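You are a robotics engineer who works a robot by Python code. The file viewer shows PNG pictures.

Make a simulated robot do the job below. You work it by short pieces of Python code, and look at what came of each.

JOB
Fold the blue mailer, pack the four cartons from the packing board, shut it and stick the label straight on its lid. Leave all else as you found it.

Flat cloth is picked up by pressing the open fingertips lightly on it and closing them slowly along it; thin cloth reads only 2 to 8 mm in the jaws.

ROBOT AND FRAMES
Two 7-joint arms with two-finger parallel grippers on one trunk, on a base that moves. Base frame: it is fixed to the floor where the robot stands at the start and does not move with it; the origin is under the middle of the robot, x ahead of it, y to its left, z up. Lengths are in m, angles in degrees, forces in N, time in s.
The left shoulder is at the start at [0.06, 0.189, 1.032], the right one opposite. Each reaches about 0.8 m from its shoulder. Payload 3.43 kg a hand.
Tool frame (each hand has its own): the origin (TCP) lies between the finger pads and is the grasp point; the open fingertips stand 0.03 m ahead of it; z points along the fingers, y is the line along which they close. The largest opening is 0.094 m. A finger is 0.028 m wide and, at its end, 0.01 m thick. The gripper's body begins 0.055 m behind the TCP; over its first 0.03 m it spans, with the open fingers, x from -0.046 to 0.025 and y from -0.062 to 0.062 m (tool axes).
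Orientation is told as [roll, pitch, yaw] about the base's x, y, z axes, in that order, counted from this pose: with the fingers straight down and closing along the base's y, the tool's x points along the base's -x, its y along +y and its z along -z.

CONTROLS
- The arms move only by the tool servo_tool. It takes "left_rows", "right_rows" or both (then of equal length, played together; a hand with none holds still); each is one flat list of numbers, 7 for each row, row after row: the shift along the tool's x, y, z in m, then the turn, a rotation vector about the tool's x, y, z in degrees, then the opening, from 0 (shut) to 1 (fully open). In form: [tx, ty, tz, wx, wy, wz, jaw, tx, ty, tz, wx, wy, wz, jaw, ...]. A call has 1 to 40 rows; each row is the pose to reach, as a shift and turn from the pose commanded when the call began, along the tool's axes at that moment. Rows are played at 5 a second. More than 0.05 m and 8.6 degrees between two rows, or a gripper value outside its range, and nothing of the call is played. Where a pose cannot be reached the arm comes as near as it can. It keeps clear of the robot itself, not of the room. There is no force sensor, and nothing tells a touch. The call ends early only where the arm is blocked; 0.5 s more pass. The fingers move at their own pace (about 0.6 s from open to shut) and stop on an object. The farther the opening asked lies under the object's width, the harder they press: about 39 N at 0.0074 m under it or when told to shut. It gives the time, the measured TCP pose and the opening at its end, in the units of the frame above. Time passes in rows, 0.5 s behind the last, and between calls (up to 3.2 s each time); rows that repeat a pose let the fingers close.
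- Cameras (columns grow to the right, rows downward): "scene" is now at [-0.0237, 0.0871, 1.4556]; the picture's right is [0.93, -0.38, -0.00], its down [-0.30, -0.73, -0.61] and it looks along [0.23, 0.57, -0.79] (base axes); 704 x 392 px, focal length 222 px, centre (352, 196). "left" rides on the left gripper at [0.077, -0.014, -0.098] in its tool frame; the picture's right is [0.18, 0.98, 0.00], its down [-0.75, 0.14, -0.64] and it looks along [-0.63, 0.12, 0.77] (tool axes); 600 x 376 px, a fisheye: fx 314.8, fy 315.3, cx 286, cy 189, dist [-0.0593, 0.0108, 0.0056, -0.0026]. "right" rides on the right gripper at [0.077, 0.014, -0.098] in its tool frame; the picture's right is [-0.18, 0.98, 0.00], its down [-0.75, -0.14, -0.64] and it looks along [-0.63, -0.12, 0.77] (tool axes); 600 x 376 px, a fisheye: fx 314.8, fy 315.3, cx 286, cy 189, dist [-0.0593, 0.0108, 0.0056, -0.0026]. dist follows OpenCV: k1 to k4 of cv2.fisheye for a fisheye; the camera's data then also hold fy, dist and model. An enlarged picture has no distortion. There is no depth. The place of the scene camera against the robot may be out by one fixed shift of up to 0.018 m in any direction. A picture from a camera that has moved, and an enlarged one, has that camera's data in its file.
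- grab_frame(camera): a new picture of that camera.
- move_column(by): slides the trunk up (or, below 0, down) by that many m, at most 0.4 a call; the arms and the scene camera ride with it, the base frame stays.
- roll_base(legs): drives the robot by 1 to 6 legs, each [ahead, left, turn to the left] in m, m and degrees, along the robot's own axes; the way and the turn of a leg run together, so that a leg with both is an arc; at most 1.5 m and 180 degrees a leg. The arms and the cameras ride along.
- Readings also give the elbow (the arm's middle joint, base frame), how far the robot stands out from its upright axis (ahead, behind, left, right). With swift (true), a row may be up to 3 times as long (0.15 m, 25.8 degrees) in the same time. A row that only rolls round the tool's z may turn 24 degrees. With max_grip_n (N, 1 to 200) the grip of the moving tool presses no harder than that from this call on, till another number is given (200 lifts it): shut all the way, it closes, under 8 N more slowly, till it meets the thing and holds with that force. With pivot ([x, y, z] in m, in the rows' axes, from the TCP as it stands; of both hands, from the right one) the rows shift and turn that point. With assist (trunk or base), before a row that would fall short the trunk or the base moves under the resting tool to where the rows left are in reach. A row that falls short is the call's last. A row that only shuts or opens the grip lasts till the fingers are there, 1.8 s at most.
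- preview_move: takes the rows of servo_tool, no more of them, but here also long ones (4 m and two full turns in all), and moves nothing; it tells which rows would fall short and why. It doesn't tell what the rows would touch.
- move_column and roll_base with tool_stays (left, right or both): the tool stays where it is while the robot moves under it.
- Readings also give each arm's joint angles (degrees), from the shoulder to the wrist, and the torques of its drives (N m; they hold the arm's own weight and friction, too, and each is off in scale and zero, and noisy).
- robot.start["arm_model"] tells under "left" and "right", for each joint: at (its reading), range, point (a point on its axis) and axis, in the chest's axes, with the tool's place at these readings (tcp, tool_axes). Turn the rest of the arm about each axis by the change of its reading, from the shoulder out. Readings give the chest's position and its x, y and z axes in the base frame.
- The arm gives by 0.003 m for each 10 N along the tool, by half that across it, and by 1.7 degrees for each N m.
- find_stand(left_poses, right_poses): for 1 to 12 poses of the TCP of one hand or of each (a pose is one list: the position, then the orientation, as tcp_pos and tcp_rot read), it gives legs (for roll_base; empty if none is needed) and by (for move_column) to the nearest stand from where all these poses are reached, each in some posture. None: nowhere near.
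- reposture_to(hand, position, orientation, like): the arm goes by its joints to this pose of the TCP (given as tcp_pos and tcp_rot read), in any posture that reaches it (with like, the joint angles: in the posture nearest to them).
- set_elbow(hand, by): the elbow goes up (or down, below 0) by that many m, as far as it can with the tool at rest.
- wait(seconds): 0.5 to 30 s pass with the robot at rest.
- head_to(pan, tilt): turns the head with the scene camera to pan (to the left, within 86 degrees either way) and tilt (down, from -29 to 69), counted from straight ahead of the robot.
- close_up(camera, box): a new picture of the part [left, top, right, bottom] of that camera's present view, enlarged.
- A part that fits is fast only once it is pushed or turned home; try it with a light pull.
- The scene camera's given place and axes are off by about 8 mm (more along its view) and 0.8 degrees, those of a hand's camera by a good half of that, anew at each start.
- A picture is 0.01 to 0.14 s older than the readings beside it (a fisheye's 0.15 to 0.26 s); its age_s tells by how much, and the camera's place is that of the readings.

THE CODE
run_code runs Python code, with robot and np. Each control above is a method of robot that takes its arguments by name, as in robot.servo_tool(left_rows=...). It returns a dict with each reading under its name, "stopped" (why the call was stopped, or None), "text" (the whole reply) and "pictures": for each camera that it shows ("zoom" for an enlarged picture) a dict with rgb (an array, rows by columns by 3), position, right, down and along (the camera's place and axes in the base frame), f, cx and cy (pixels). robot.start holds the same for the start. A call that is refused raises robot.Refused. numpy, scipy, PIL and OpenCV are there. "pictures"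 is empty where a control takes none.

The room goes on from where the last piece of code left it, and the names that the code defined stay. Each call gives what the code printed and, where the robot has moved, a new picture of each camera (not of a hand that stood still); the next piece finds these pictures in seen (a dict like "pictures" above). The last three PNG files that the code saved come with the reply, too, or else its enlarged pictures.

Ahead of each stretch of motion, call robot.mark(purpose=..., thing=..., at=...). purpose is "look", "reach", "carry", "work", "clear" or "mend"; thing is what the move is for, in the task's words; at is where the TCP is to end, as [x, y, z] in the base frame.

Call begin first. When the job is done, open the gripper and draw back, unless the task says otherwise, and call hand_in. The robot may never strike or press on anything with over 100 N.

Request:
begin()

```text
The code runs in /workdir/runs/start0.
time: 0.0
left_tcp_pos: [0.3344, 0.4029, 0.9948]
left_tcp_rot: [0.0, 0.1, 0.1]
left_finger_gap: 0.0941
left_joint angles: [37.8, 7.2, 12.1, 105.8, 0.0, 55.0, -37.8]
left_joint torques: [-0.05, -8.36, -7.7, -5.02, 0.04, -0.04, -0.06]
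left_elbow: [0.1424, 0.25, 1.3277]
right_tcp_pos: [0.3502, 0.0129, 0.9913]
right_tcp_rot: [-0.2, 0.1, 0.1]
right_finger_gap: 0.0942
right_joint angles: [-34.8, 7.5, 14.0, 103.8, 0.0, 54.6, 34.8]
right_joint torques: [0.04, -8.59, -5.38, -3.04, -0.07, 0.0, -0.05]
right_elbow: [0.1505, -0.125, 1.3265]
trunk travel left (down, up): [-0.604, 0.386]
robot x, y, heading: [0.0, 0.0008, -0.1]
stands out: [0.403, 0.23, 0.464, 0.279]
chest position: [0.0014, 0.0009, 1.0314]
chest axes: [[1.0, 0.0, -0.0009], [0.0, 1.0, -0.001], [0.0009, 0.001, 1.0]]
head pan, tilt: [67.8, 52.1]
at 0 s; pictures: scene, right, left
```

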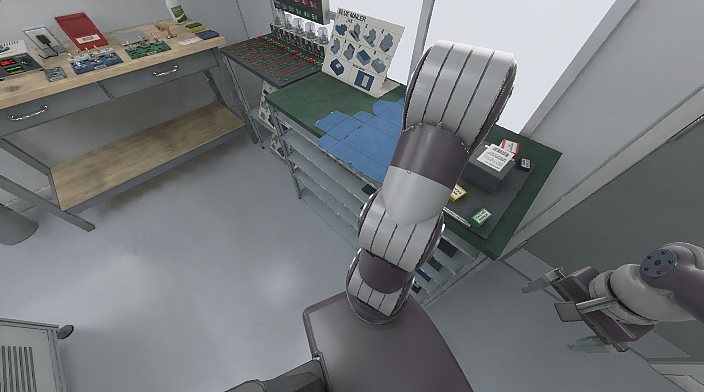

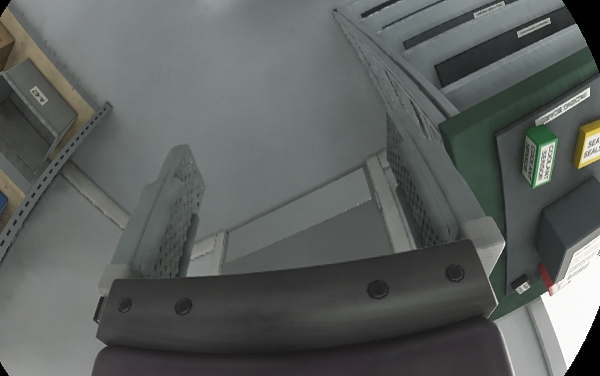

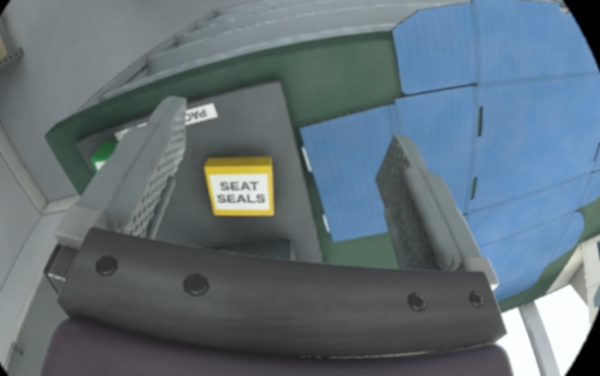

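```python
import json, numpy as np
print({k:(v if k not in('pictures','text') else None) for k,v in robot.start.items()})
r=robot.close_up(camera='scene',box=[315,0,415,105])
print(r['text'])
```

```text
{'stopped': None, 'text': None, 'time': 0.0, 'left_tcp_pos': [0.3344, 0.4029, 0.9948], 'left_tcp_rot': [0.0, 0.1, 0.1], 'left_finger_gap': 0.0941, 'left_joint angles': [37.8, 7.2, 12.1, 105.8, 0.0, 55.0, -37.8], 'left_joint torques': [-0.05, -8.36, -7.7, -5.02, 0.04, -0.04, -0.06], 'left_elbow': [0.1424, 0.25, 1.3277], 'right_tcp_pos': [0.3502, 0.0129, 0.9913], 'right_tcp_rot': [-0.2, 0.1, 0.1], 'right_finger_gap': 0.0942, 'right_joint angles': [-34.8, 7.5, 14.0, 103.8, 0.0, 54.6, 34.8], 'right_joint torques': [0.04, -8.59, -5.38, -3.04, -0.07, 0.0, -0.05], 'right_elbow': [0.1505, -0.125, 1.3265], 'trunk travel left (down, up)': [-0.604, 0.386], 'robot x, y, heading': [0.0, 0.0008, -0.1], 'stands out': [0.403, 0.23, 0.464, 0.279], 'chest position': [0.0014, 0.0009, 1.0314], 'chest axes': [[1.0, 0.0, -0.0009], [0.0, 1.0, -0.001], [0.0009, 0.001, 1.0]], 'head pan, tilt': [67.8, 52.1], 'pictures': None, 'arm_model': {'left': {'at': [37.76, 7.16, 12.06, 105.78, -0.01, 55.01, -37.76], 'range': [[-129.0, 129.0], [-18.0, 155.0], [-26.0, 95.0], [2.0, 147.0], [-164.0, 164.0], [-115.0, 55.0], [-172.0, 172.0]], 'point': [[0.0592, 0.1879, -0.0994], [0.0591, 0.1878, 0.0006], [0.0746, 0.1997, 0.1582], [0.1417, 0.2517, 0.2968], [0.2135, 0.3073, 0.2757], [0.3327, 0.3996, 0.1704], [0.3328, 0.3997, 0.1004]], 'axis': [[-0.0009, -0.001, 1.0], [-0.6123, 0.7906, 0.0003], [-0.6123, 0.7906, 0.0003], [-0.6123, 0.7906, 0.0003], [-0.6481, -0.5022, 0.5725], [-0.6123, 0.7906, 0.0004], [-0.0007, -0.001, 1.0]], 'slides': [False, False, False, False, False, False, False], 'tcp': [0.3328, 0.3998, -0.0346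], 'tool_axes': [[-1.0, 0.0, -0.0007], [0.0, 1.0, 0.001], [0.0007, 0.001, -1.0]]}, 'right': {'at': [-34.79, 7.49, 14.05, 103.83, 0.0, 54.65, 34.79], 'range': [[-129.0, 129.0], [-18.0, 155.0], [-26.0, 95.0], [2.0, 147.0], [-164.0, 164.0], [-115.0, 55.0], [-172.0, 172.0]], 'point': [[0.0592, -0.1898, -0.0997], [0.0591, -0.1899, 0.0003], [0.0759, -0.1782, 0.1577], [0.1502, -0.1267, 0.2928], [0.2246, -0.075, 0.2711], [0.3479, 0.0107, 0.1648], [0.348, 0.0108, 0.0948]], 'axis': [[0.0009, 0.001, -1.0], [-0.5706, 0.8213, 0.0003], [-0.5706, 0.8213, 0.0003], [-0.5706, 0.8213, 0.0003], [0.6702, 0.4659, -0.5778], [-0.5706, 0.8212, 0.0003], [0.0007, 0.0009, -1.0]], 'slides': [False, False, False, False, False, False, False], 'tcp': [0.3481, 0.0109, -0.0402], 'tool_axes': [[-1.0, -0.0001, -0.0007], [-0.0001, 1.0, 0.0009], [0.0007, 0.0009, -1.0]]}}}
3.73 times; it has an f, cx and cy of its own
at 0 s; pictures: 002_zoom.png
```

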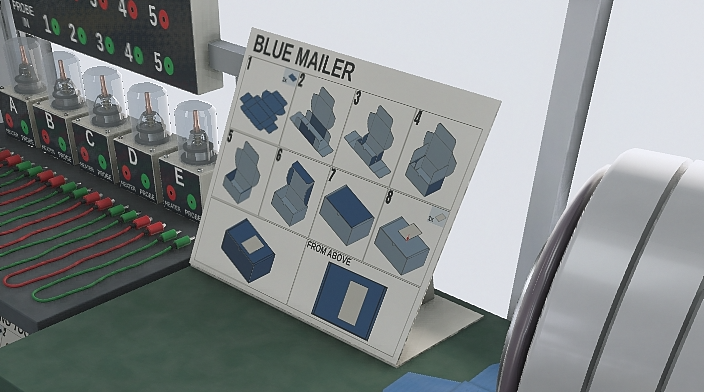

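```python
from PIL import Image
import cv2
def save(p,name,scale=1):
    im=Image.fromarray(np.asarray(p['rgb']).astype(np.uint8))
    if scale!=1: im=im.resize((int(im.width*scale),int(im.height*scale)),Image.LANCZOS)
    im.save(name)
def zoom(cam,box,name=None,scale=1):
    r=robot.close_up(camera=cam,box=box)
    p=r['pictures']['zoom']
    if name: save(p,name,scale)
    return p
z1=zoom('scene',[325,10,405,55],'a.png',2)
z2=zoom('scene',[318,50,398,95],'b.png',2)
z3=zoom('scene',[420,120,570,260],'c.png',2)
print({k:v for k,v in z3.items() if k!='rgb'})
print({k:v for k,v in robot.start['pictures']['left'].items() if k!='rgb'})
print({k:v for k,v in robot.start['pictures']['scene'].items() if k!='rgb'})
```

```text
{'position': array([-0.0237,  0.0871,  1.4556]), 'right': array([ 9.256e-01, -3.784e-01, -4.000e-04]), 'down': array([-0.2993, -0.7313, -0.6129]), 'along': array([ 0.2316,  0.5674, -0.7902]), 'f': 620.5, 'cx': -48.4, 'cy': 212.8, 'age_s': 0.037}
{'position': array([0.2589, 0.3859, 1.0961]), 'right': array([-1.844e-01,  9.828e-01,  1.000e-04]), 'down': array([0.755 , 0.1415, 0.6404]), 'along': array([ 0.6293,  0.1181, -0.7681]), 'f': 314.8, 'cx': 286.0, 'cy': 189.0, 'fy': 315.3, 'dist': array([-0.0593,  0.0108,  0.0056, -0.0026]), 'model': 'fisheye', 'age_s': 0.208}
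{'position': array([-0.0237,  0.0871,  1.4556]), 'right': array([ 9.256e-01, -3.784e-01, -4.000e-04]), 'down': array([-0.2993, -0.7313, -0.6129]), 'along': array([ 0.2316,  0.5674, -0.7902]), 'f': 221.6, 'cx': 352.0, 'cy': 196.0, 'age_s': 0.037}
at 0 s; pictures: a.png, b.png, c.png
```

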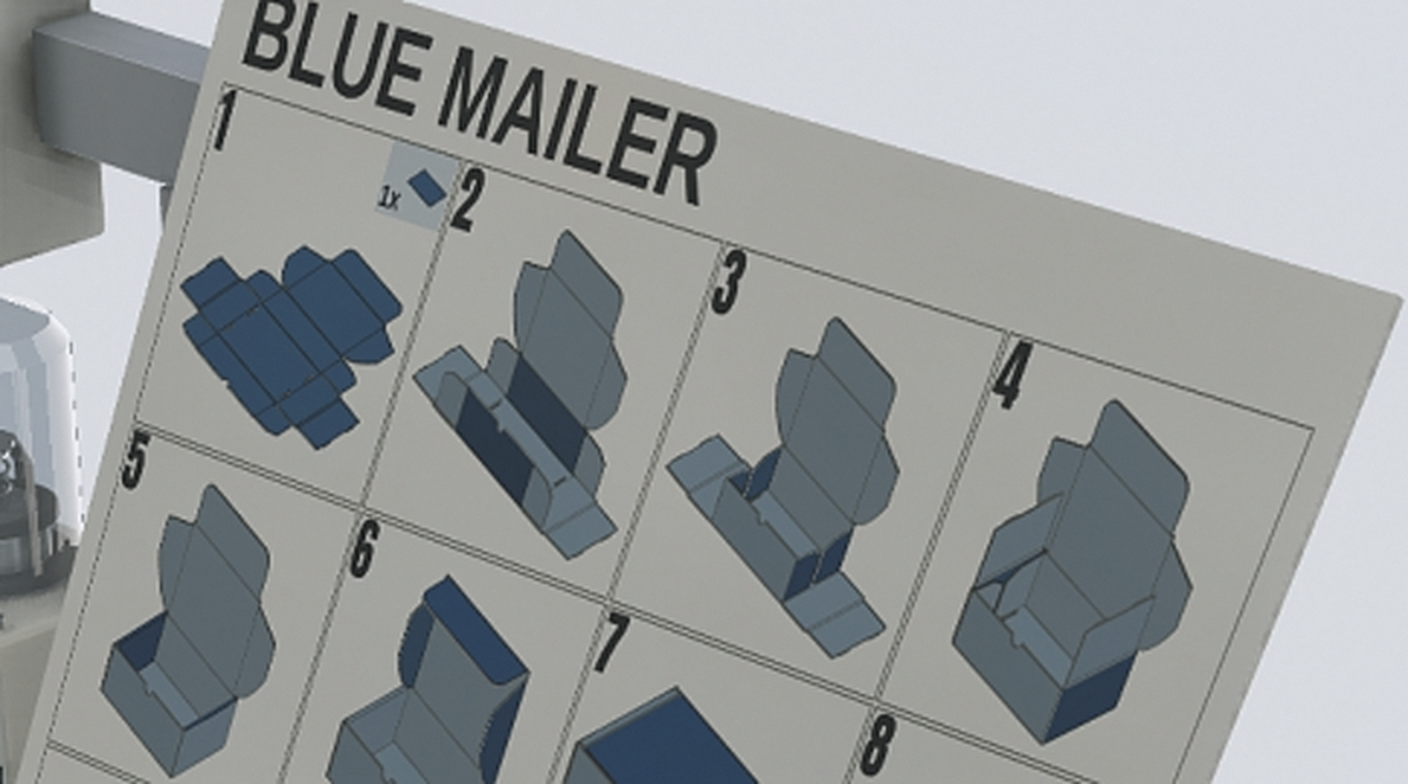

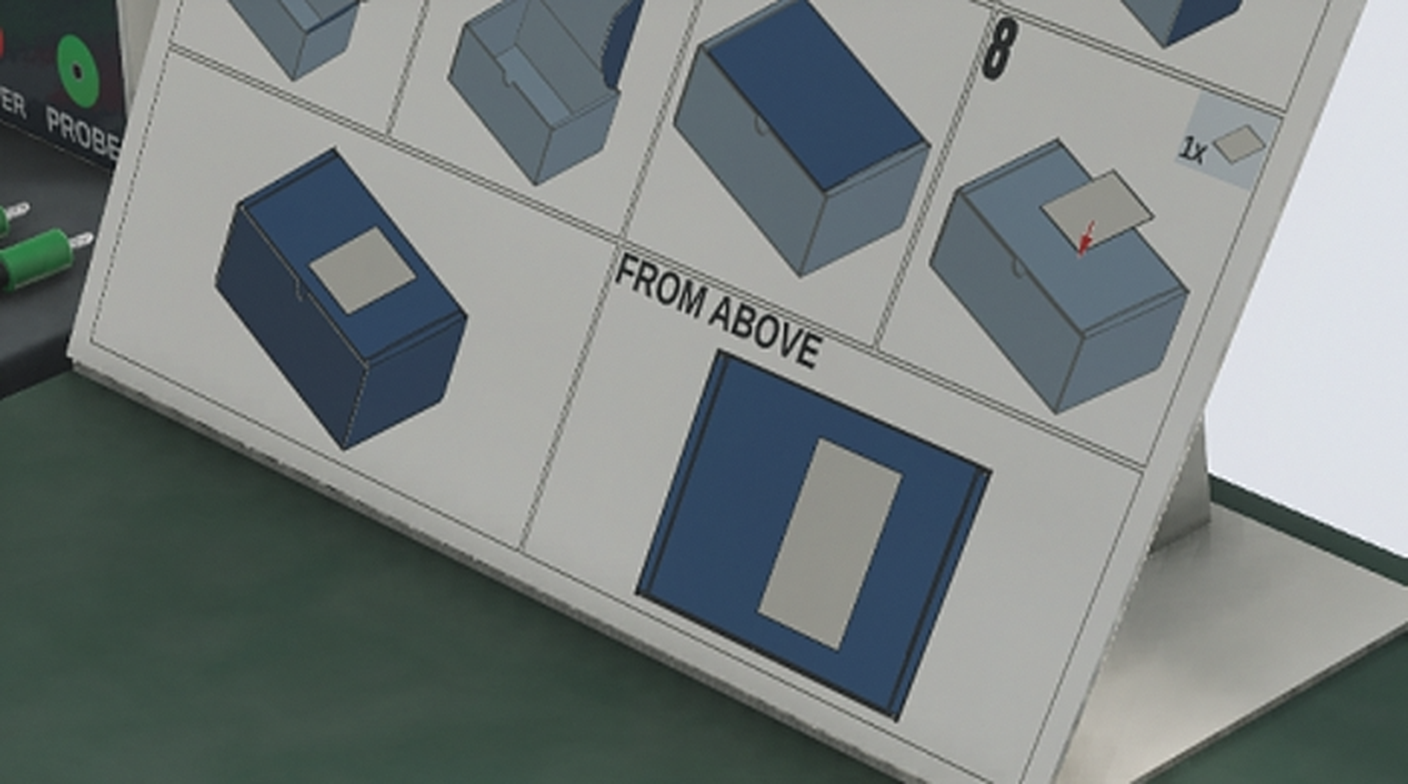

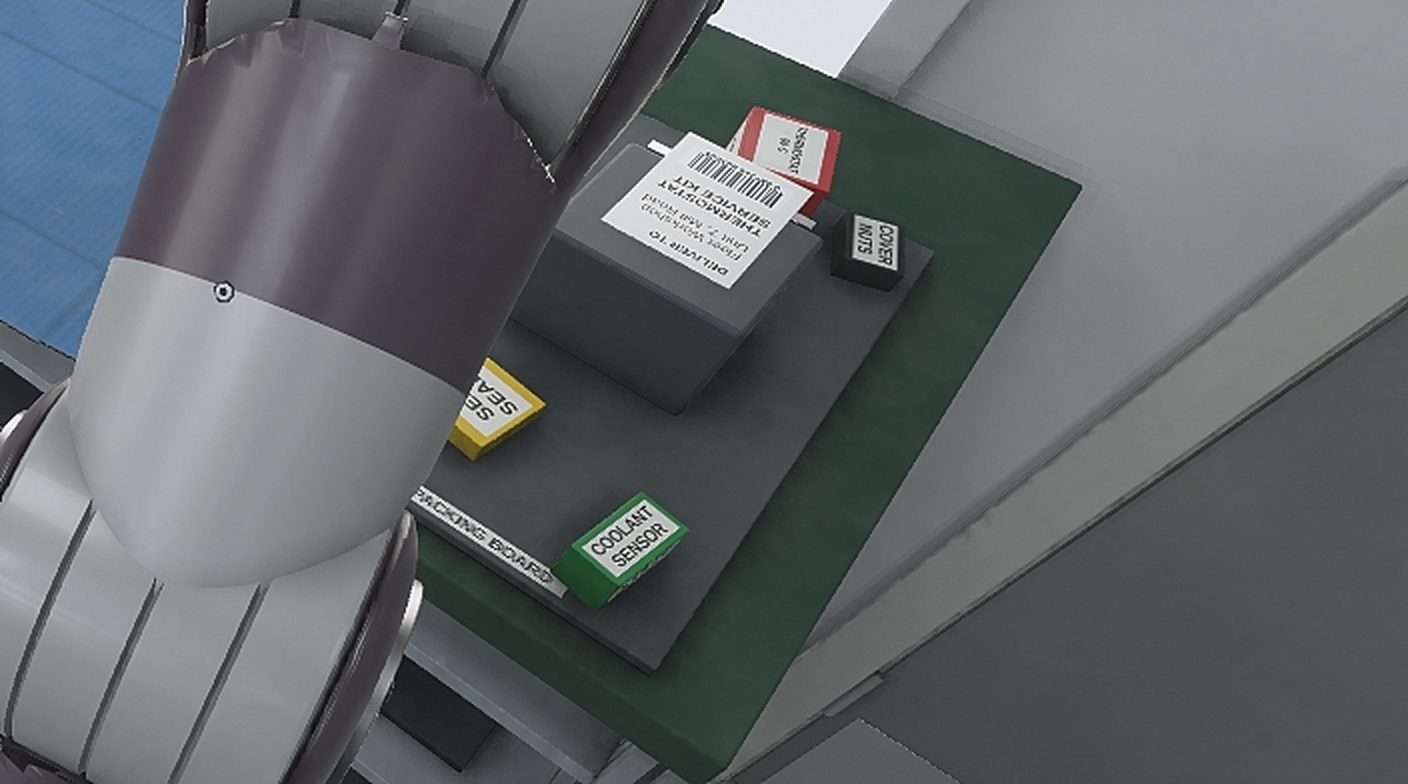

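```python
def ray(p,u,v):
    fy=p.get('fy',p['f'])
    x=(u-p['cx'])/p['f']; y=(v-p['cy'])/fy
    if p.get('model')=='fisheye':
        td=np.hypot(x,y); k=p['dist']; t=td
        for _ in range(20):
            g=t*(1+k[0]*t**2+k[1]*t**4+k[2]*t**6+k[3]*t**8)-td
            dg=1+3*k[0]*t**2+5*k[1]*t**4+7*k[2]*t**6+9*k[3]*t**8
            t-=g/dg
        s=np.sin(t)/max(td,1e-9)
        d=x*s*np.array(p['right'])+y*s*np.array(p['down'])+np.cos(t)*np.array(p['along'])
    else:
        d=x*np.array(p['right'])+y*np.array(p['down'])+np.array(p['along'])
    return np.array(p['position'],float),d/np.linalg.norm(d)
def proj(p,P):
    P=np.atleast_2d(np.asarray(P,float))-np.array(p['position'])
    x=P@np.array(p['right']); y=P@np.array(p['down']); z=P@np.array(p['along'])
    fy=p.get('fy',p['f'])
    if p.get('model')=='fisheye':
        r=np.hypot(x,y); t=np.arctan2(r,z); k=p['dist']
        td=t*(1+k[0]*t**2+k[1]*t**4+k[2]*t**6+k[3]*t**8)
        s=td/np.maximum(r,1e-9)
        o=np.stack([p['cx']+p['f']*x*s,p['cy']+fy*y*s],1)
    else:
        o=np.stack([p['cx']+p['f']*x/z,p['cy']+fy*y/z],1)
    return o
def onz(p,u,v,z):
    o,d=ray(p,u,v); return o+d*(z-o[2])/d[2]
def tri(obs):
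    A=np.zeros((3,3)); b=np.zeros(3); R=[]
    for p,u,v in obs:
        o,d=ray(p,u,v); M=np.eye(3)-np.outer(d,d); A+=M; b+=M@o; R.append((o,M))
    X=np.linalg.solve(A,b)
    return X,[float(np.linalg.norm(M@(X-o))) for o,M in R]
np.set_printoptions(precision=4,suppress=True,linewidth=160)
S0=robot.start['pictures']['scene'];L0=robot.start['pictures']['left'];R0=robot.start['pictures']['right']
zl=zoom('left',[20,0,420,260],'a.png',2)
zr=zoom('right',[400,60,600,330],'b.png',2)
zs=zoom('scene',[250,50,570,290],'c.png',2)
```

```text
at 0 s; pictures: a.png, b.png, c.png
```

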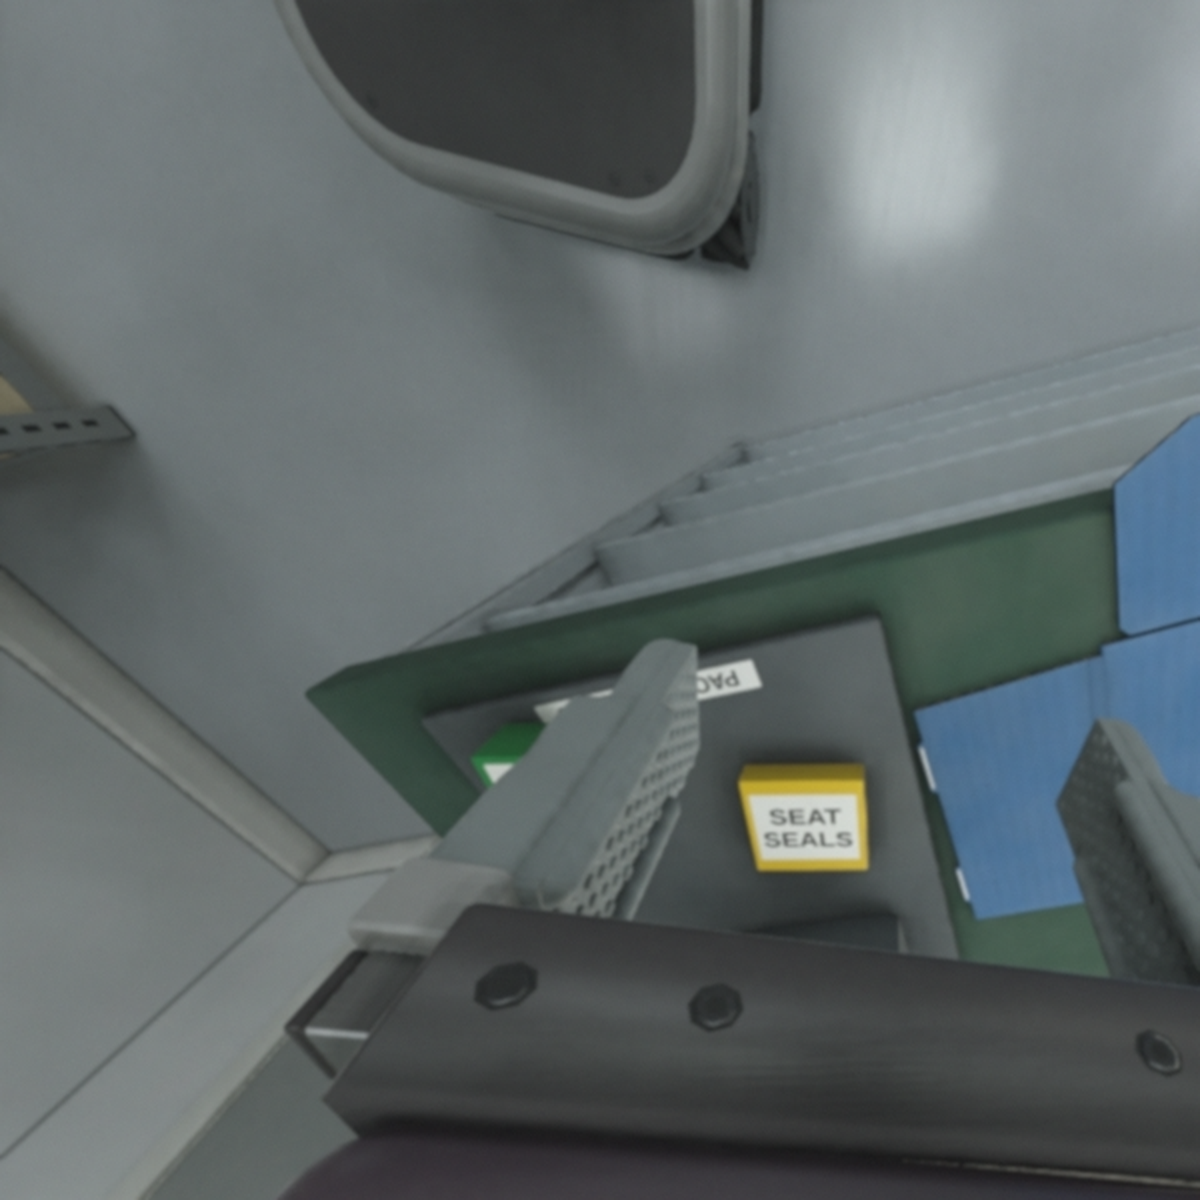

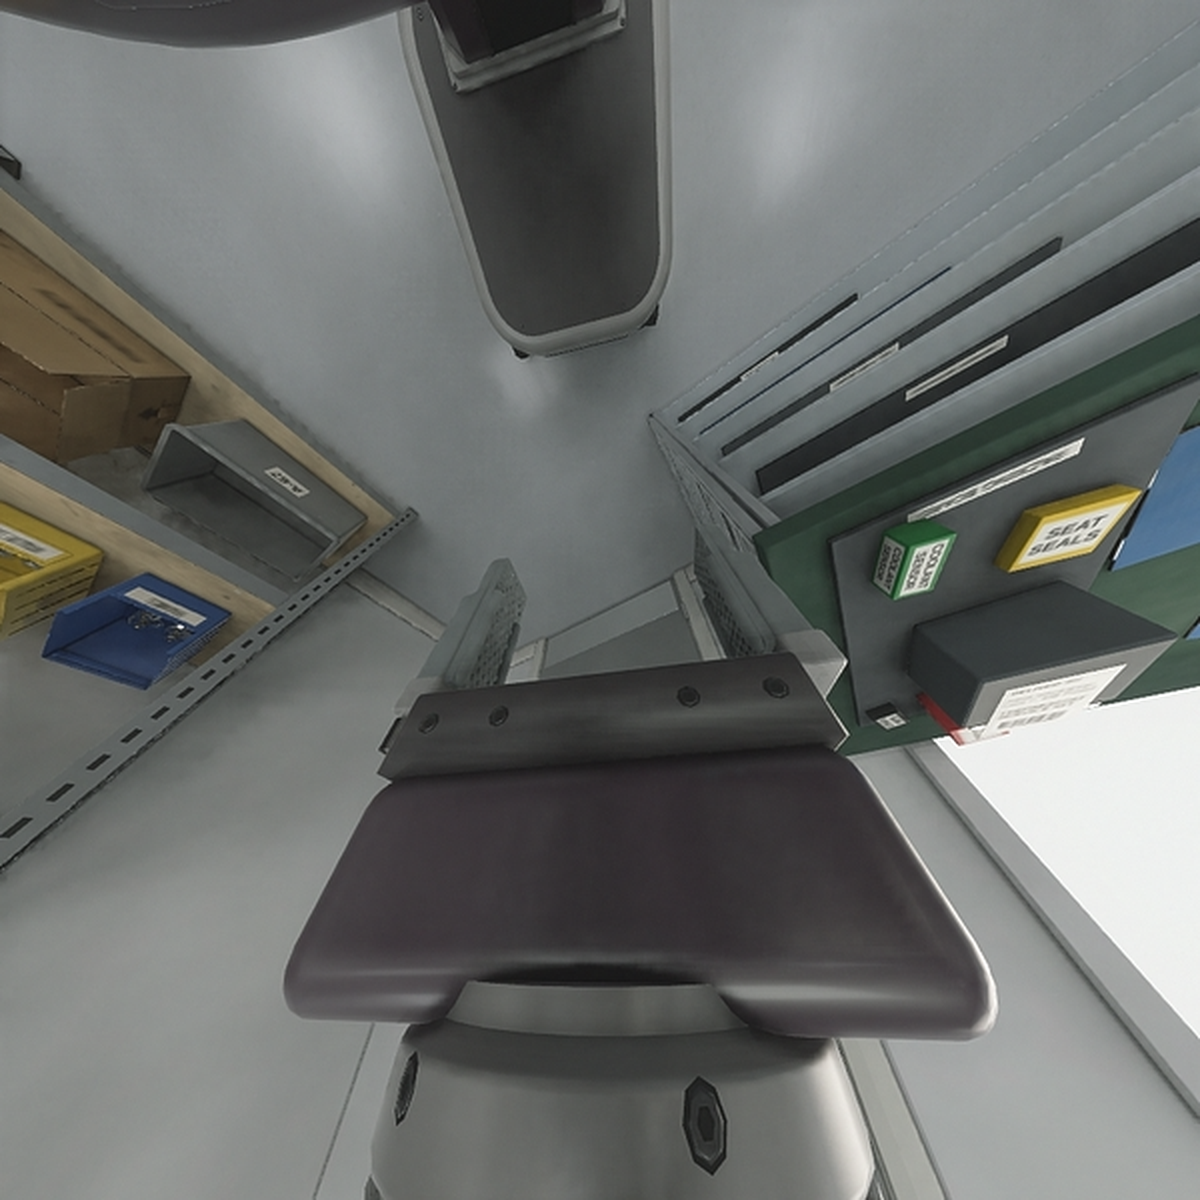

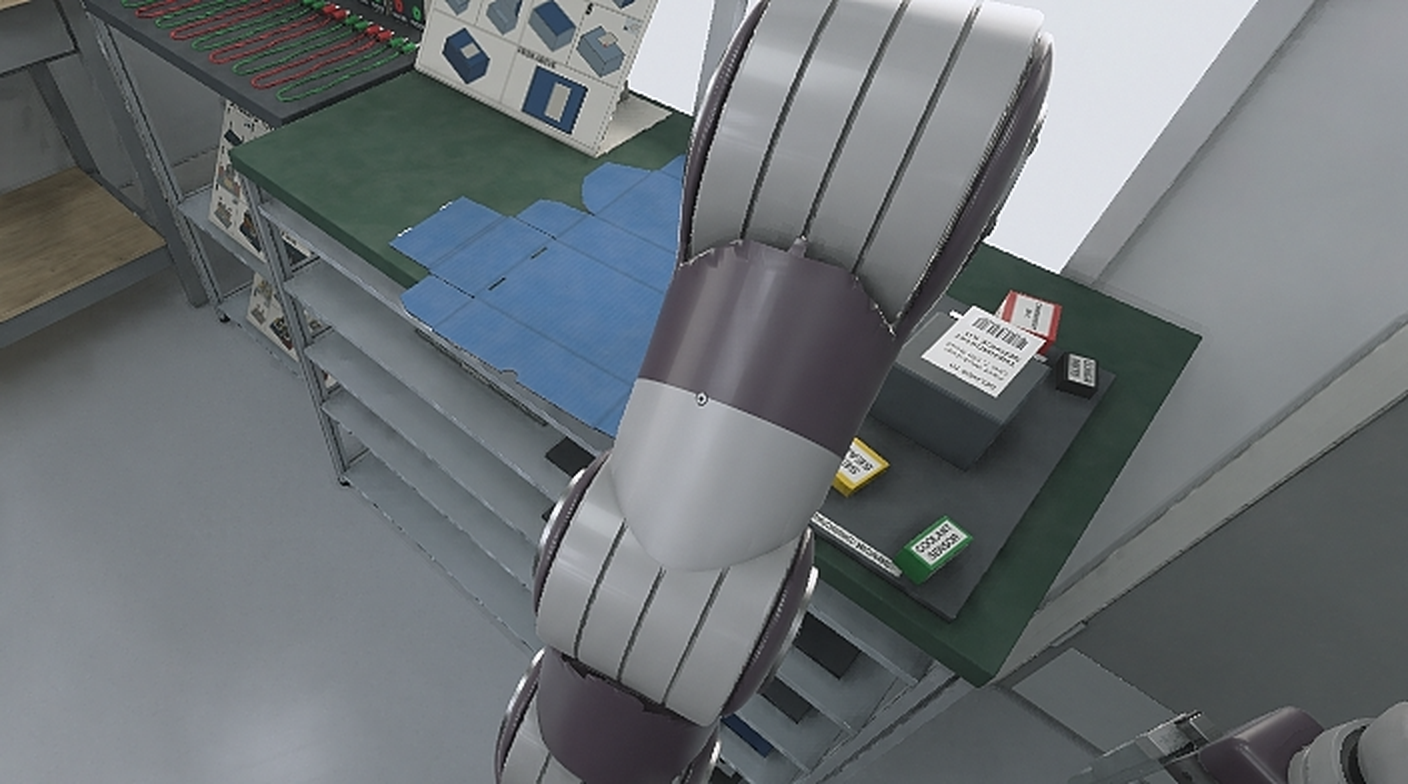

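```python
h=lambda p,u,v:(p,u/2,v/2)
print(tri([h(zs,993,673),h(zl,307,692),h(zr,755,535)]))
print(tri([h(zs,957,613),h(zl,424,718),h(zr,830,540)]))
print(tri([h(zl,879,617),h(zr,1199,376)]))
print(tri([h(zs,1201,336),h(zr,838,757)]))
for Z in (0.85,0.86):
  print(Z)
  for n,(u,v) in dict(nr=(993,673),nl=(229,152),fr=(1201,336),card1=(597,156),card0=(415,69),earL=(401,297),notch=(508,372),sideL0=(390,243),sideL1=(463,197),slot0=(497,284),slot1=(539,252)).items():
    print(n,onz(zs,u/2,v/2,Z))
```

```text
(array([0.4249, 0.152 , 0.8655]), [0.018479882944765966, 0.002452359603172626, 0.016185073993558556])
(array([0.4281, 0.2065, 0.877 ]), [0.017584842219454975, 0.008078818128814742, 0.00997634072999639])
(array([0.3449, 0.3975, 0.8627]), [0.001683832820387676, 0.0016838328203877026])
(array([1.0144, 0.4086, 0.848 ]), [0.01206757578641939, 0.012067575786419173])
0.85
nr [0.4589 0.1627 0.85  ]
nl [-0.0227  1.3161  0.85  ]
fr [1.0296 0.4039 0.85  ]
card1 [0.5248 1.0782 0.85  ]
card0 [0.3479 1.4917 0.85  ]
earL [0.129  0.8549 0.85  ]
notch [0.2065 0.6716 0.85  ]
sideL0 [0.1492 0.9759 0.85  ]
sideL1 [0.2844 1.0475 0.85  ]
slot0 [0.2554 0.8325 0.85  ]
slot1 [0.3356 0.8767 0.85  ]
0.86
nr [0.451  0.1614 0.86  ]
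nl [-0.0227  1.2958  0.86  ]
fr [1.0122 0.3986 0.86  ]
card1 [0.5158 1.0618 0.86  ]
card0 [0.3418 1.4685 0.86  ]
earL [0.1265 0.8422 0.86  ]
notch [0.2027 0.662  0.86  ]
sideL0 [0.1464 0.9612 0.86  ]
sideL1 [0.2793 1.0316 0.86  ]
slot0 [0.2508 0.8202 0.86  ]
slot1 [0.3297 0.8636 0.86  ]
at 0 s; pictures: none, as the robot has not moved
```

```python
print('wheel',onz(zl,745/2,265/2,0.0), onz(zr,655/2,325/2,0.0), onz(zr,520/2,358/2,0.0))
for Z in (0.1,0.15,0.2,0.25):
    print(Z,onz(zl,660/2,252/2,Z),onz(zr,630/2,335/2,Z),onz(zr,540/2,355/2,Z),onz(zr,672/2,220/2,Z))
print('shelf foot',onz(zl,742/2,445/2,0.0),onz(zr,650/2,413/2,0.0),onz(zs,345/2,485/2,0))
print('cart',onz(S0,65,335,0),'bench',onz(S0,92,230,0),onz(S0,255,143,0))
print(tri([h(zl,742,445),h(zr,650,413)]))
print(tri([h(zl,307,692),h(zr,755,535)]))
print(tri([h(zl,424,718),h(zr,830,540)]))
for n,(u,v) in dict(c0=(46,133),e1=(390,40),earR=(393,30),s0=(300,129),s1=(332,241),sl0=(480,120),sl1=(473,188),b0=(476,84)).items():
    print(n,onz(L0,u,v,0.86))
```

```text
wheel [0.2078 0.1732 0.    ] [0.214  0.1949 0.    ] [ 0.2106 -0.2002  0.    ]
0.1 [0.2202 0.0883 0.1   ] [0.226  0.1152 0.1   ] [ 0.2204 -0.1247  0.1   ] [0.0629 0.2254 0.1   ]
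0.15 [0.2222 0.1032 0.15  ] [0.2284 0.1108 0.15  ] [ 0.223 -0.117  0.15 ] [0.0734 0.2154 0.15  ]
0.2 [0.2241 0.1182 0.2   ] [0.2307 0.1064 0.2   ] [ 0.2256 -0.1093  0.2   ] [0.084  0.2054 0.2   ]
0.25 [0.226  0.1331 0.25  ] [0.233 0.102 0.25 ] [ 0.2282 -0.1015  0.25  ] [0.0946 0.1954 0.25  ]
shelf foot [0.4203 0.1735 0.    ] [0.4175 0.1666 0.    ] [-0.0028  1.2707 -0.    ]
cart [-1.4555  0.8294  0.    ] bench [-1.5066  1.5681  0.    ] [-0.2544  2.1411  0.    ]
(array([ 0.4219,  0.1693, -0.0211]), [0.0015573754712253753, 0.0015573754712253254])
(array([0.4209, 0.1466, 0.8564]), [0.006141181122786027, 0.006141181122786048])
(array([0.4232, 0.2029, 0.8694]), [0.00037732137049025546, 0.00037732137049034106])
c0 [0.4225 0.1499 0.86  ]
e1 [0.2899 0.4738 0.86  ]
earR [0.281  0.4738 0.86  ]
s0 [0.3847 0.4217 0.86  ]
s1 [0.5194 0.489  0.86  ]
sl0 [0.3323 0.5909 0.86  ]
sl1 [0.4117 0.6308 0.86  ]
b0 [0.2998 0.5679 0.86  ]
at 0 s; pictures: none, as the robot has not moved
```

```python
robot.mark(purpose='reach',thing='blue mailer',at=[0.20,0.665,0.99])
r=robot.roll_base(legs=[[0.005,0.512,27]])
print(r['text'])
robot.mark(purpose='look',thing='blue mailer',at=[0.20,0.665,0.99])
r=robot.head_to(pan=0,tilt=50)
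print(r['text'])
```

```text
time: 3.1
left_tcp_pos: [0.0071, 1.0023, 0.9961]
left_tcp_rot: [0.0, 0.2, 26.7]
left_finger_gap: 0.0941
left_joint angles: [37.7, 7.1, 12.1, 105.8, 0.0, 55.1, -37.7]
left_joint torques: [0.3, -8.5, -7.23, -5.07, 0.11, -0.08, -0.09]
left_elbow: [-0.0983, 0.7849, 1.3294]
right_tcp_pos: [0.1953, 0.6616, 0.9912]
right_tcp_rot: [-0.1, 0.1, 26.7]
right_finger_gap: 0.0942
right_joint angles: [-34.7, 7.5, 14.0, 103.8, 0.0, 54.7, 34.7]
right_joint torques: [-0.32, -8.0, -5.57, -3.19, -0.1, 0.03, -0.03]
right_elbow: [0.0783, 0.4511, 1.3281]
trunk travel left (down, up): [-0.604, 0.386]
robot x, y, heading: [-0.1119, 0.494, 26.6]
stands out: [0.403, 0.232, 0.462, 0.28]
chest position: [-0.1116, 0.4957, 1.0316]
chest axes: [[0.8932, 0.4498, -0.0008], [-0.4498, 0.8932, -0.0001], [0.0007, 0.0004, 1.0]]
head pan, tilt: [67.8, 52.1]
time: 4.9
left_tcp_pos: [0.0072, 1.0037, 0.9949]
left_tcp_rot: [-0.1, 0.2, 26.7]
left_finger_gap: 0.0941
left_joint angles: [37.8, 7.2, 12.1, 105.7, 0.0, 55.1, -37.8]
left_joint torques: [-0.19, -8.49, -7.62, -4.62, -0.02, 0.01, -0.1]
left_elbow: [-0.0998, 0.7843, 1.3287]
right_tcp_pos: [0.1953, 0.6625, 0.9907]
right_tcp_rot: [-0.1, 0.1, 26.7]
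right_finger_gap: 0.0942
right_joint angles: [-34.8, 7.6, 14.0, 103.7, 0.0, 54.8, 34.8]
right_joint torques: [0.12, -8.61, -5.29, -3.06, -0.07, -0.01, -0.08]
right_elbow: [0.0804, 0.4511, 1.3248]
trunk travel left (down, up): [-0.604, 0.386]
robot x, y, heading: [-0.1118, 0.4939, 26.6]
stands out: [0.403, 0.232, 0.464, 0.279]
chest position: [-0.1116, 0.4963, 1.0325]
chest axes: [[0.8932, 0.4496, -0.0009], [-0.4496, 0.8932, -0.001], [0.0003, 0.0013, 1.0]]
head pan, tilt: [0.0, 50.0]
at 5 s; pictures: scene, right, left
```

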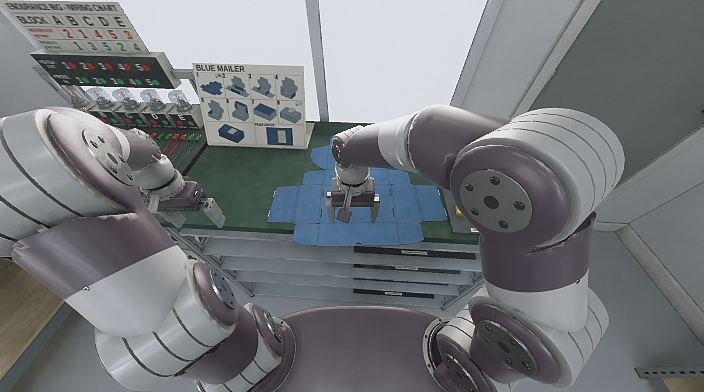

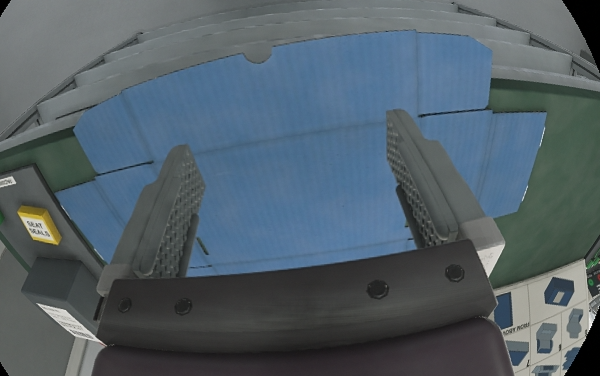

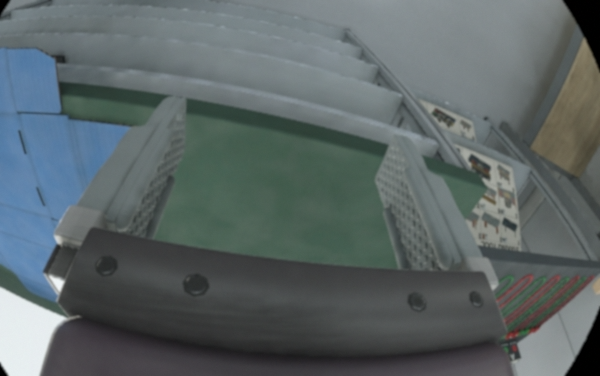

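```python
from scipy.spatial.transform import Rotation as Rot
TH=np.radians(26.7); O=np.array([-0.1118,0.4939,0])
RW=Rot.from_euler('z',TH).as_matrix()
def toW(P): return (np.asarray(P,float)-O)@RW
def toB(P): return np.asarray(P,float)@RW.T+O
def camW(p):
    q=dict(p); q['position']=toW(p['position'])
    for k in('right','down','along'): q[k]=np.asarray(p[k])@RW
    return q
def zoom(cam,box,name=None,scale=1):
    r=robot.close_up(camera=cam,box=box)
    p=camW(r['pictures']['zoom'])
    if name: save(p,name,scale)
    return p
S1,L1,R1=[camW(seen[k]) for k in('scene','left','right')]
za=zoom('scene',[255,135,465,255],'a.png',2)
zb=zoom('scene',[188,60,310,152],'b.png',2)
save(R1,'c.png',2.5)
print(S1['position'],S1['along'],S1['right'])
```

```text
[0.0366 0.002  1.4592] [ 0.6423 -0.0007 -0.7665] [ 0.0001 -1.      0.001 ]
at 5 s; pictures: a.png, b.png, c.png
```

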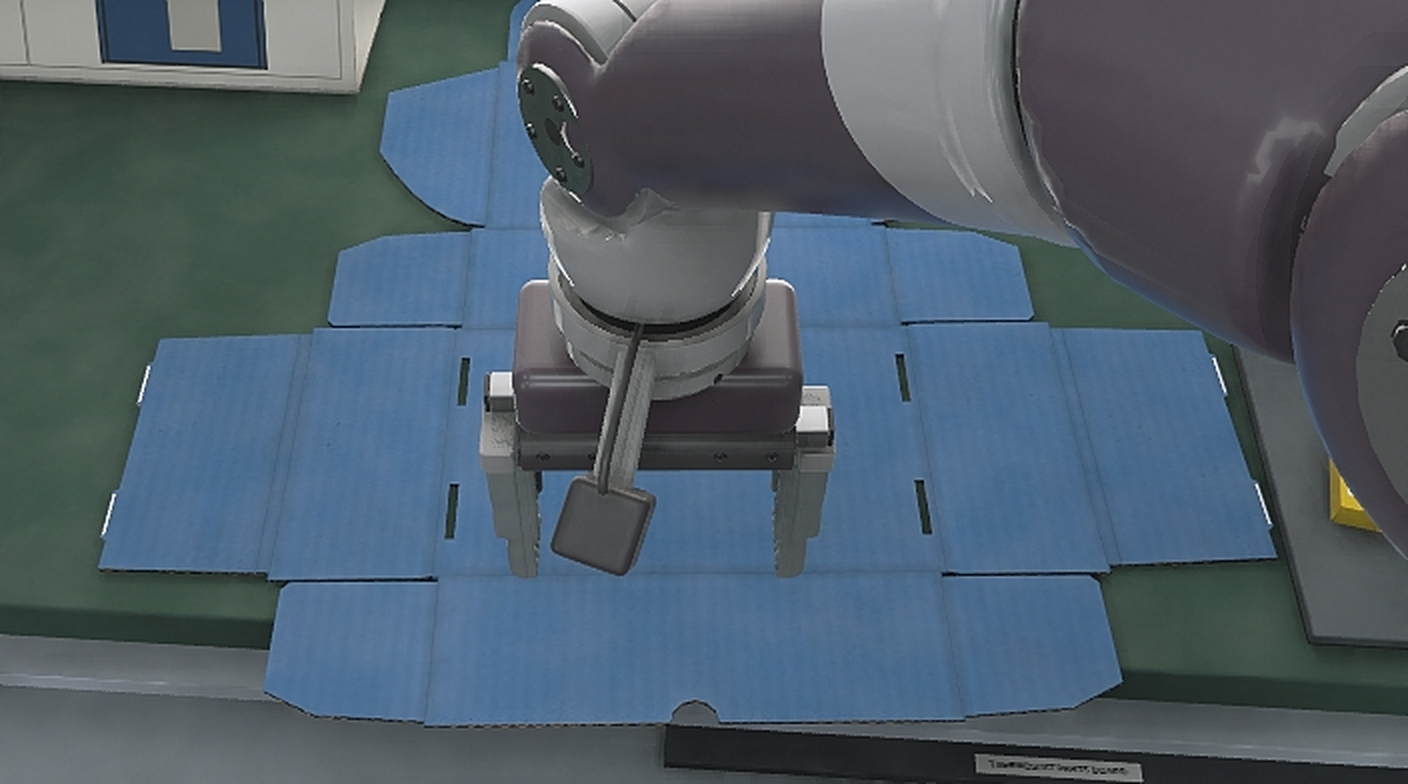

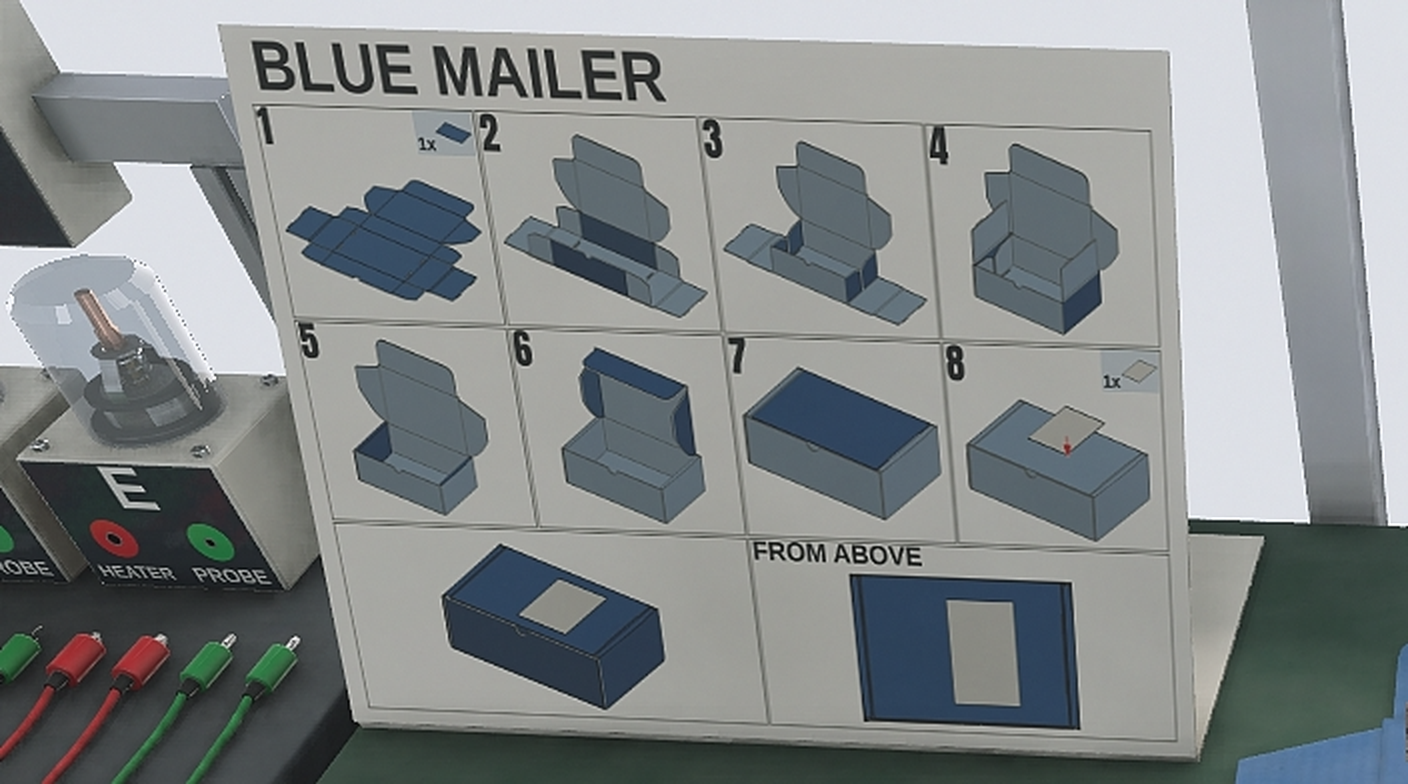

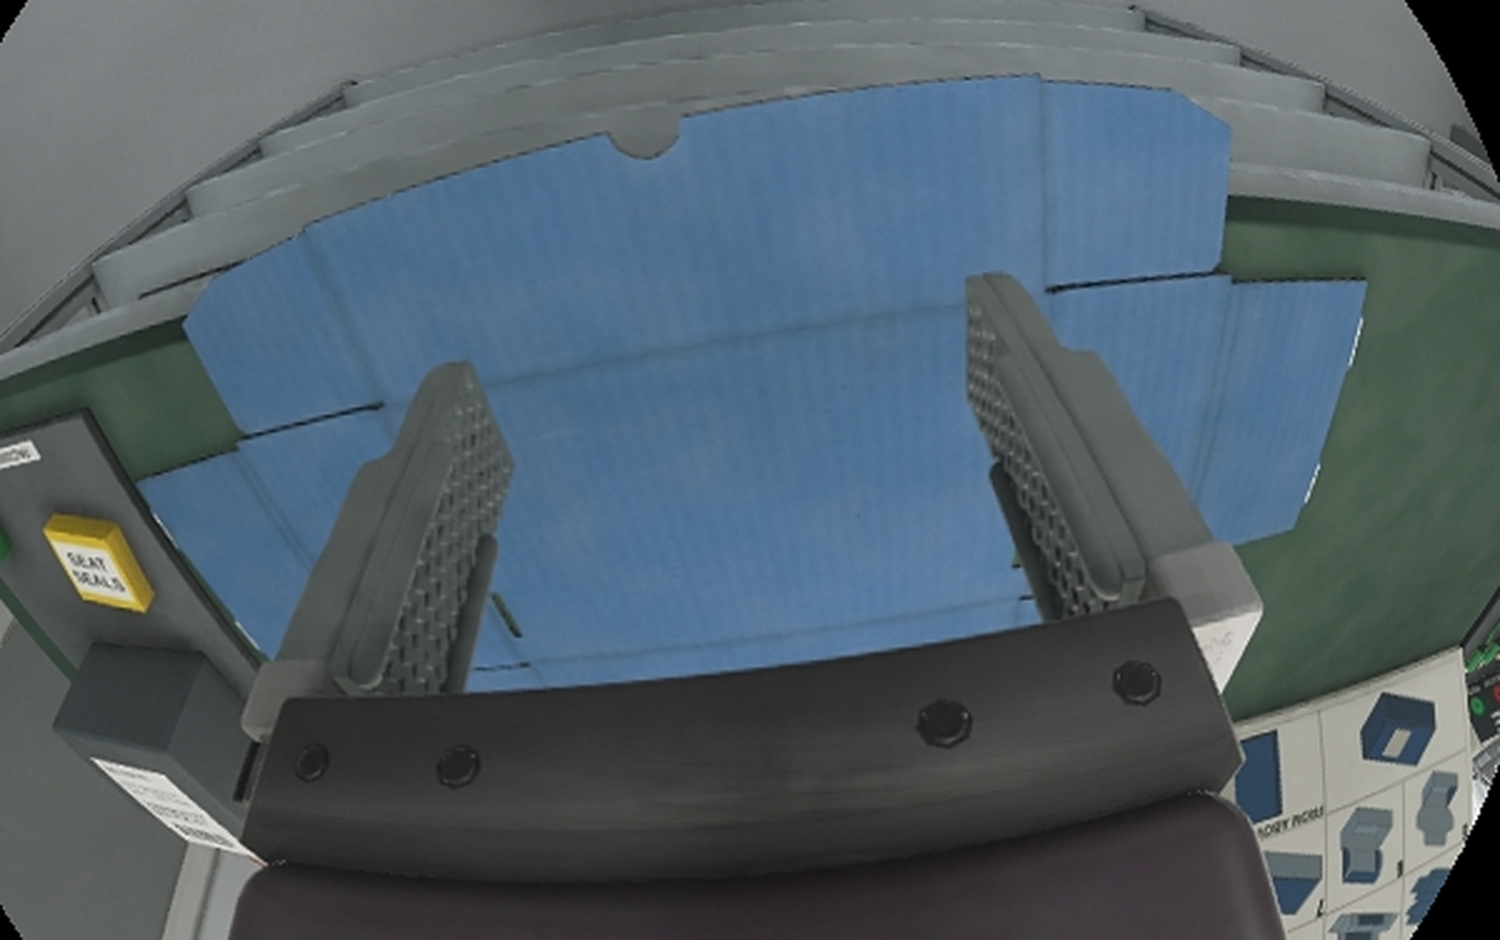

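```python
pts={'FL':((437,578),(1046,290)),'FR':((943,574),(383,405)),'BL':((463,327),(1020,598)),'BR':((901,324),(529,664)),
'FWL':((425,726),(1040,74)),'FWR':((965,720),(302,226)),'SLf':((99,570),(1366,281)),'SLb':((160,339),(1295,527)),'SRf':((1276,558),(136,484)),
'eL':((264,692),(1231,127)),'eR':((1123,682),(183,322)),'stepL':((267,580),(1230,276)),'stepR':((1110,572),(237,441))}
for n,(a,b) in pts.items():
    X,e=tri([(za,a[0]/2,a[1]/2),(R1,b[0]/2.5,b[1]/2.5)])
    print(n,X,round(e[0],4),'|',onz(za,a[0]/2,a[1]/2,0.86)[:2],onz(R1,b[0]/2.5,b[1]/2.5,0.86)[:2])
for n,a in dict(bwL=(470,229),bwR=(887,226),lidL0=(484,226),lidL1=(499,64),dfl=(389,93),dfm=(380,151),beL=(328,323),beL2=(340,252),beL3=(385,236),beR=(1033,318),s0a=(450,538),s0b=(454,485),s1a=(462,404),s1b=(466,358),s2a=(926,533),s2b=(919,481),s3a=(906,401),s3b=(899,354),sp0=(257,573),sp1=(274,573),sp2=(299,334),sp3=(313,329),tab0=(101,537),tab1=(111,493),tab2=(139,404),tab3=(146,365),te0=(0,602),te1=(270,612),te2=(1123,675),te3=(1408,690),board=(1311,640),board2=(1234,350)).items():
    print(n,onz(za,a[0]/2,a[1]/2,0.86)[:2])
L0w=camW(L0)
print(tri([(L0w,300,129),(R1,136/2.5,484/2.5)]),tri([(L0w,476,84),(R1,383/2.5,405/2.5)]))
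print(tri([(L1,19,113),(R1,1046/2.5,290/2.5)]),tri([(L1,57,61),(R1,1231/2.5,127/2.5)]))
```

```text
FL [0.3615 0.0891 0.9462] 0.0061 | [0.4241 0.1065] [0.4033 0.1202]
FR [ 0.4285 -0.1435  0.8406] 0.0092 | [ 0.4266 -0.1413] [ 0.4068 -0.1256]
BL [0.5925 0.1185 0.848 ] 0.0118 | [0.5912 0.1078] [0.5661 0.1213]
BR [ 0.6295 -0.1508  0.8173] 0.0035 | [ 0.5937 -0.1392] [ 0.5699 -0.1233]
FWL [0.311  0.0932 0.9258] 0.0001 | [0.3448 0.1044] [0.3259 0.1192]
FWR [ 0.3379 -0.1351  0.8593] 0.0105 | [ 0.3479 -0.1412] [ 0.3288 -0.1262]
SLf [0.4004 0.2569 0.8897] 0.0074 | [0.4286 0.2728] [0.4094 0.2847]
SLb [0.5494 0.2689 0.8792] 0.012 | [0.5819 0.2763] [0.5561 0.2878]
SRf [ 0.4305 -0.3076  0.8541] 0.008 | [ 0.4361 -0.3072] [ 0.4174 -0.2927]
eL [0.3331 0.1645 0.9062] 0.0036 | [0.3619 0.1803] [0.3439 0.1951]
eR [ 0.3586 -0.2138  0.8558] 0.0102 | [ 0.3673 -0.2172] [ 0.3475 -0.2011]
stepL [0.388  0.1741 0.9017] 0.0069 | [0.4229 0.1894] [0.4037 0.2015]
stepR [ 0.4251 -0.2253  0.848 ] 0.0089 | [ 0.4279 -0.2234] [ 0.4078 -0.2069]
bwL [0.671  0.1103]
bwR [ 0.6739 -0.1396]
lidL0 [0.6736 0.1021]
lidL1 [0.8308 0.1038]
dfl [0.7999 0.1738]
dfm [0.742  0.1727]
beL [0.5942 0.1842]
beL2 [0.6513 0.1853]
beL3 [0.6649 0.1604]
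beR [ 0.5985 -0.2145]
s0a [0.4478 0.1022]
s0b [0.4806 0.1031]
s1a [0.5348 0.1036]
s1b [0.5679 0.1042]
s2a [ 0.451  -0.1359]
s2b [ 0.4834 -0.1363]
s3a [ 0.5371 -0.1356]
s3b [ 0.5711 -0.1356]
sp0 [0.427 0.195]
sp1 [0.427  0.1866]
sp2 [0.5858 0.1993]
sp3 [0.5896 0.192 ]
tab0 [0.4482 0.2766]
tab1 [0.4754 0.2781]
tab2 [0.5346 0.2773]
tab3 [0.5625 0.2798]
te0 [0.4103 0.3161]
te1 [0.4048 0.1848]
te2 [ 0.371  -0.2179]
te3 [ 0.3633 -0.3481]
board [ 0.3897 -0.311 ]
board2 [ 0.5742 -0.3221]
(array([ 0.4126, -0.2873,  0.8627]), [0.0026542179989637784, 0.0026542179989637073]) (array([ 0.4009, -0.1213,  0.8655]), [0.0023962143593245725, 0.002396214359324423])
(array([0.3964, 0.1171, 0.8664]), [0.002861821193918094, 0.0028618211939181715]) (array([0.339 , 0.1903, 0.8656]), [0.0030098695230111367, 0.0030098695230111666])
at 5 s; pictures: none, as the robot has not moved
```

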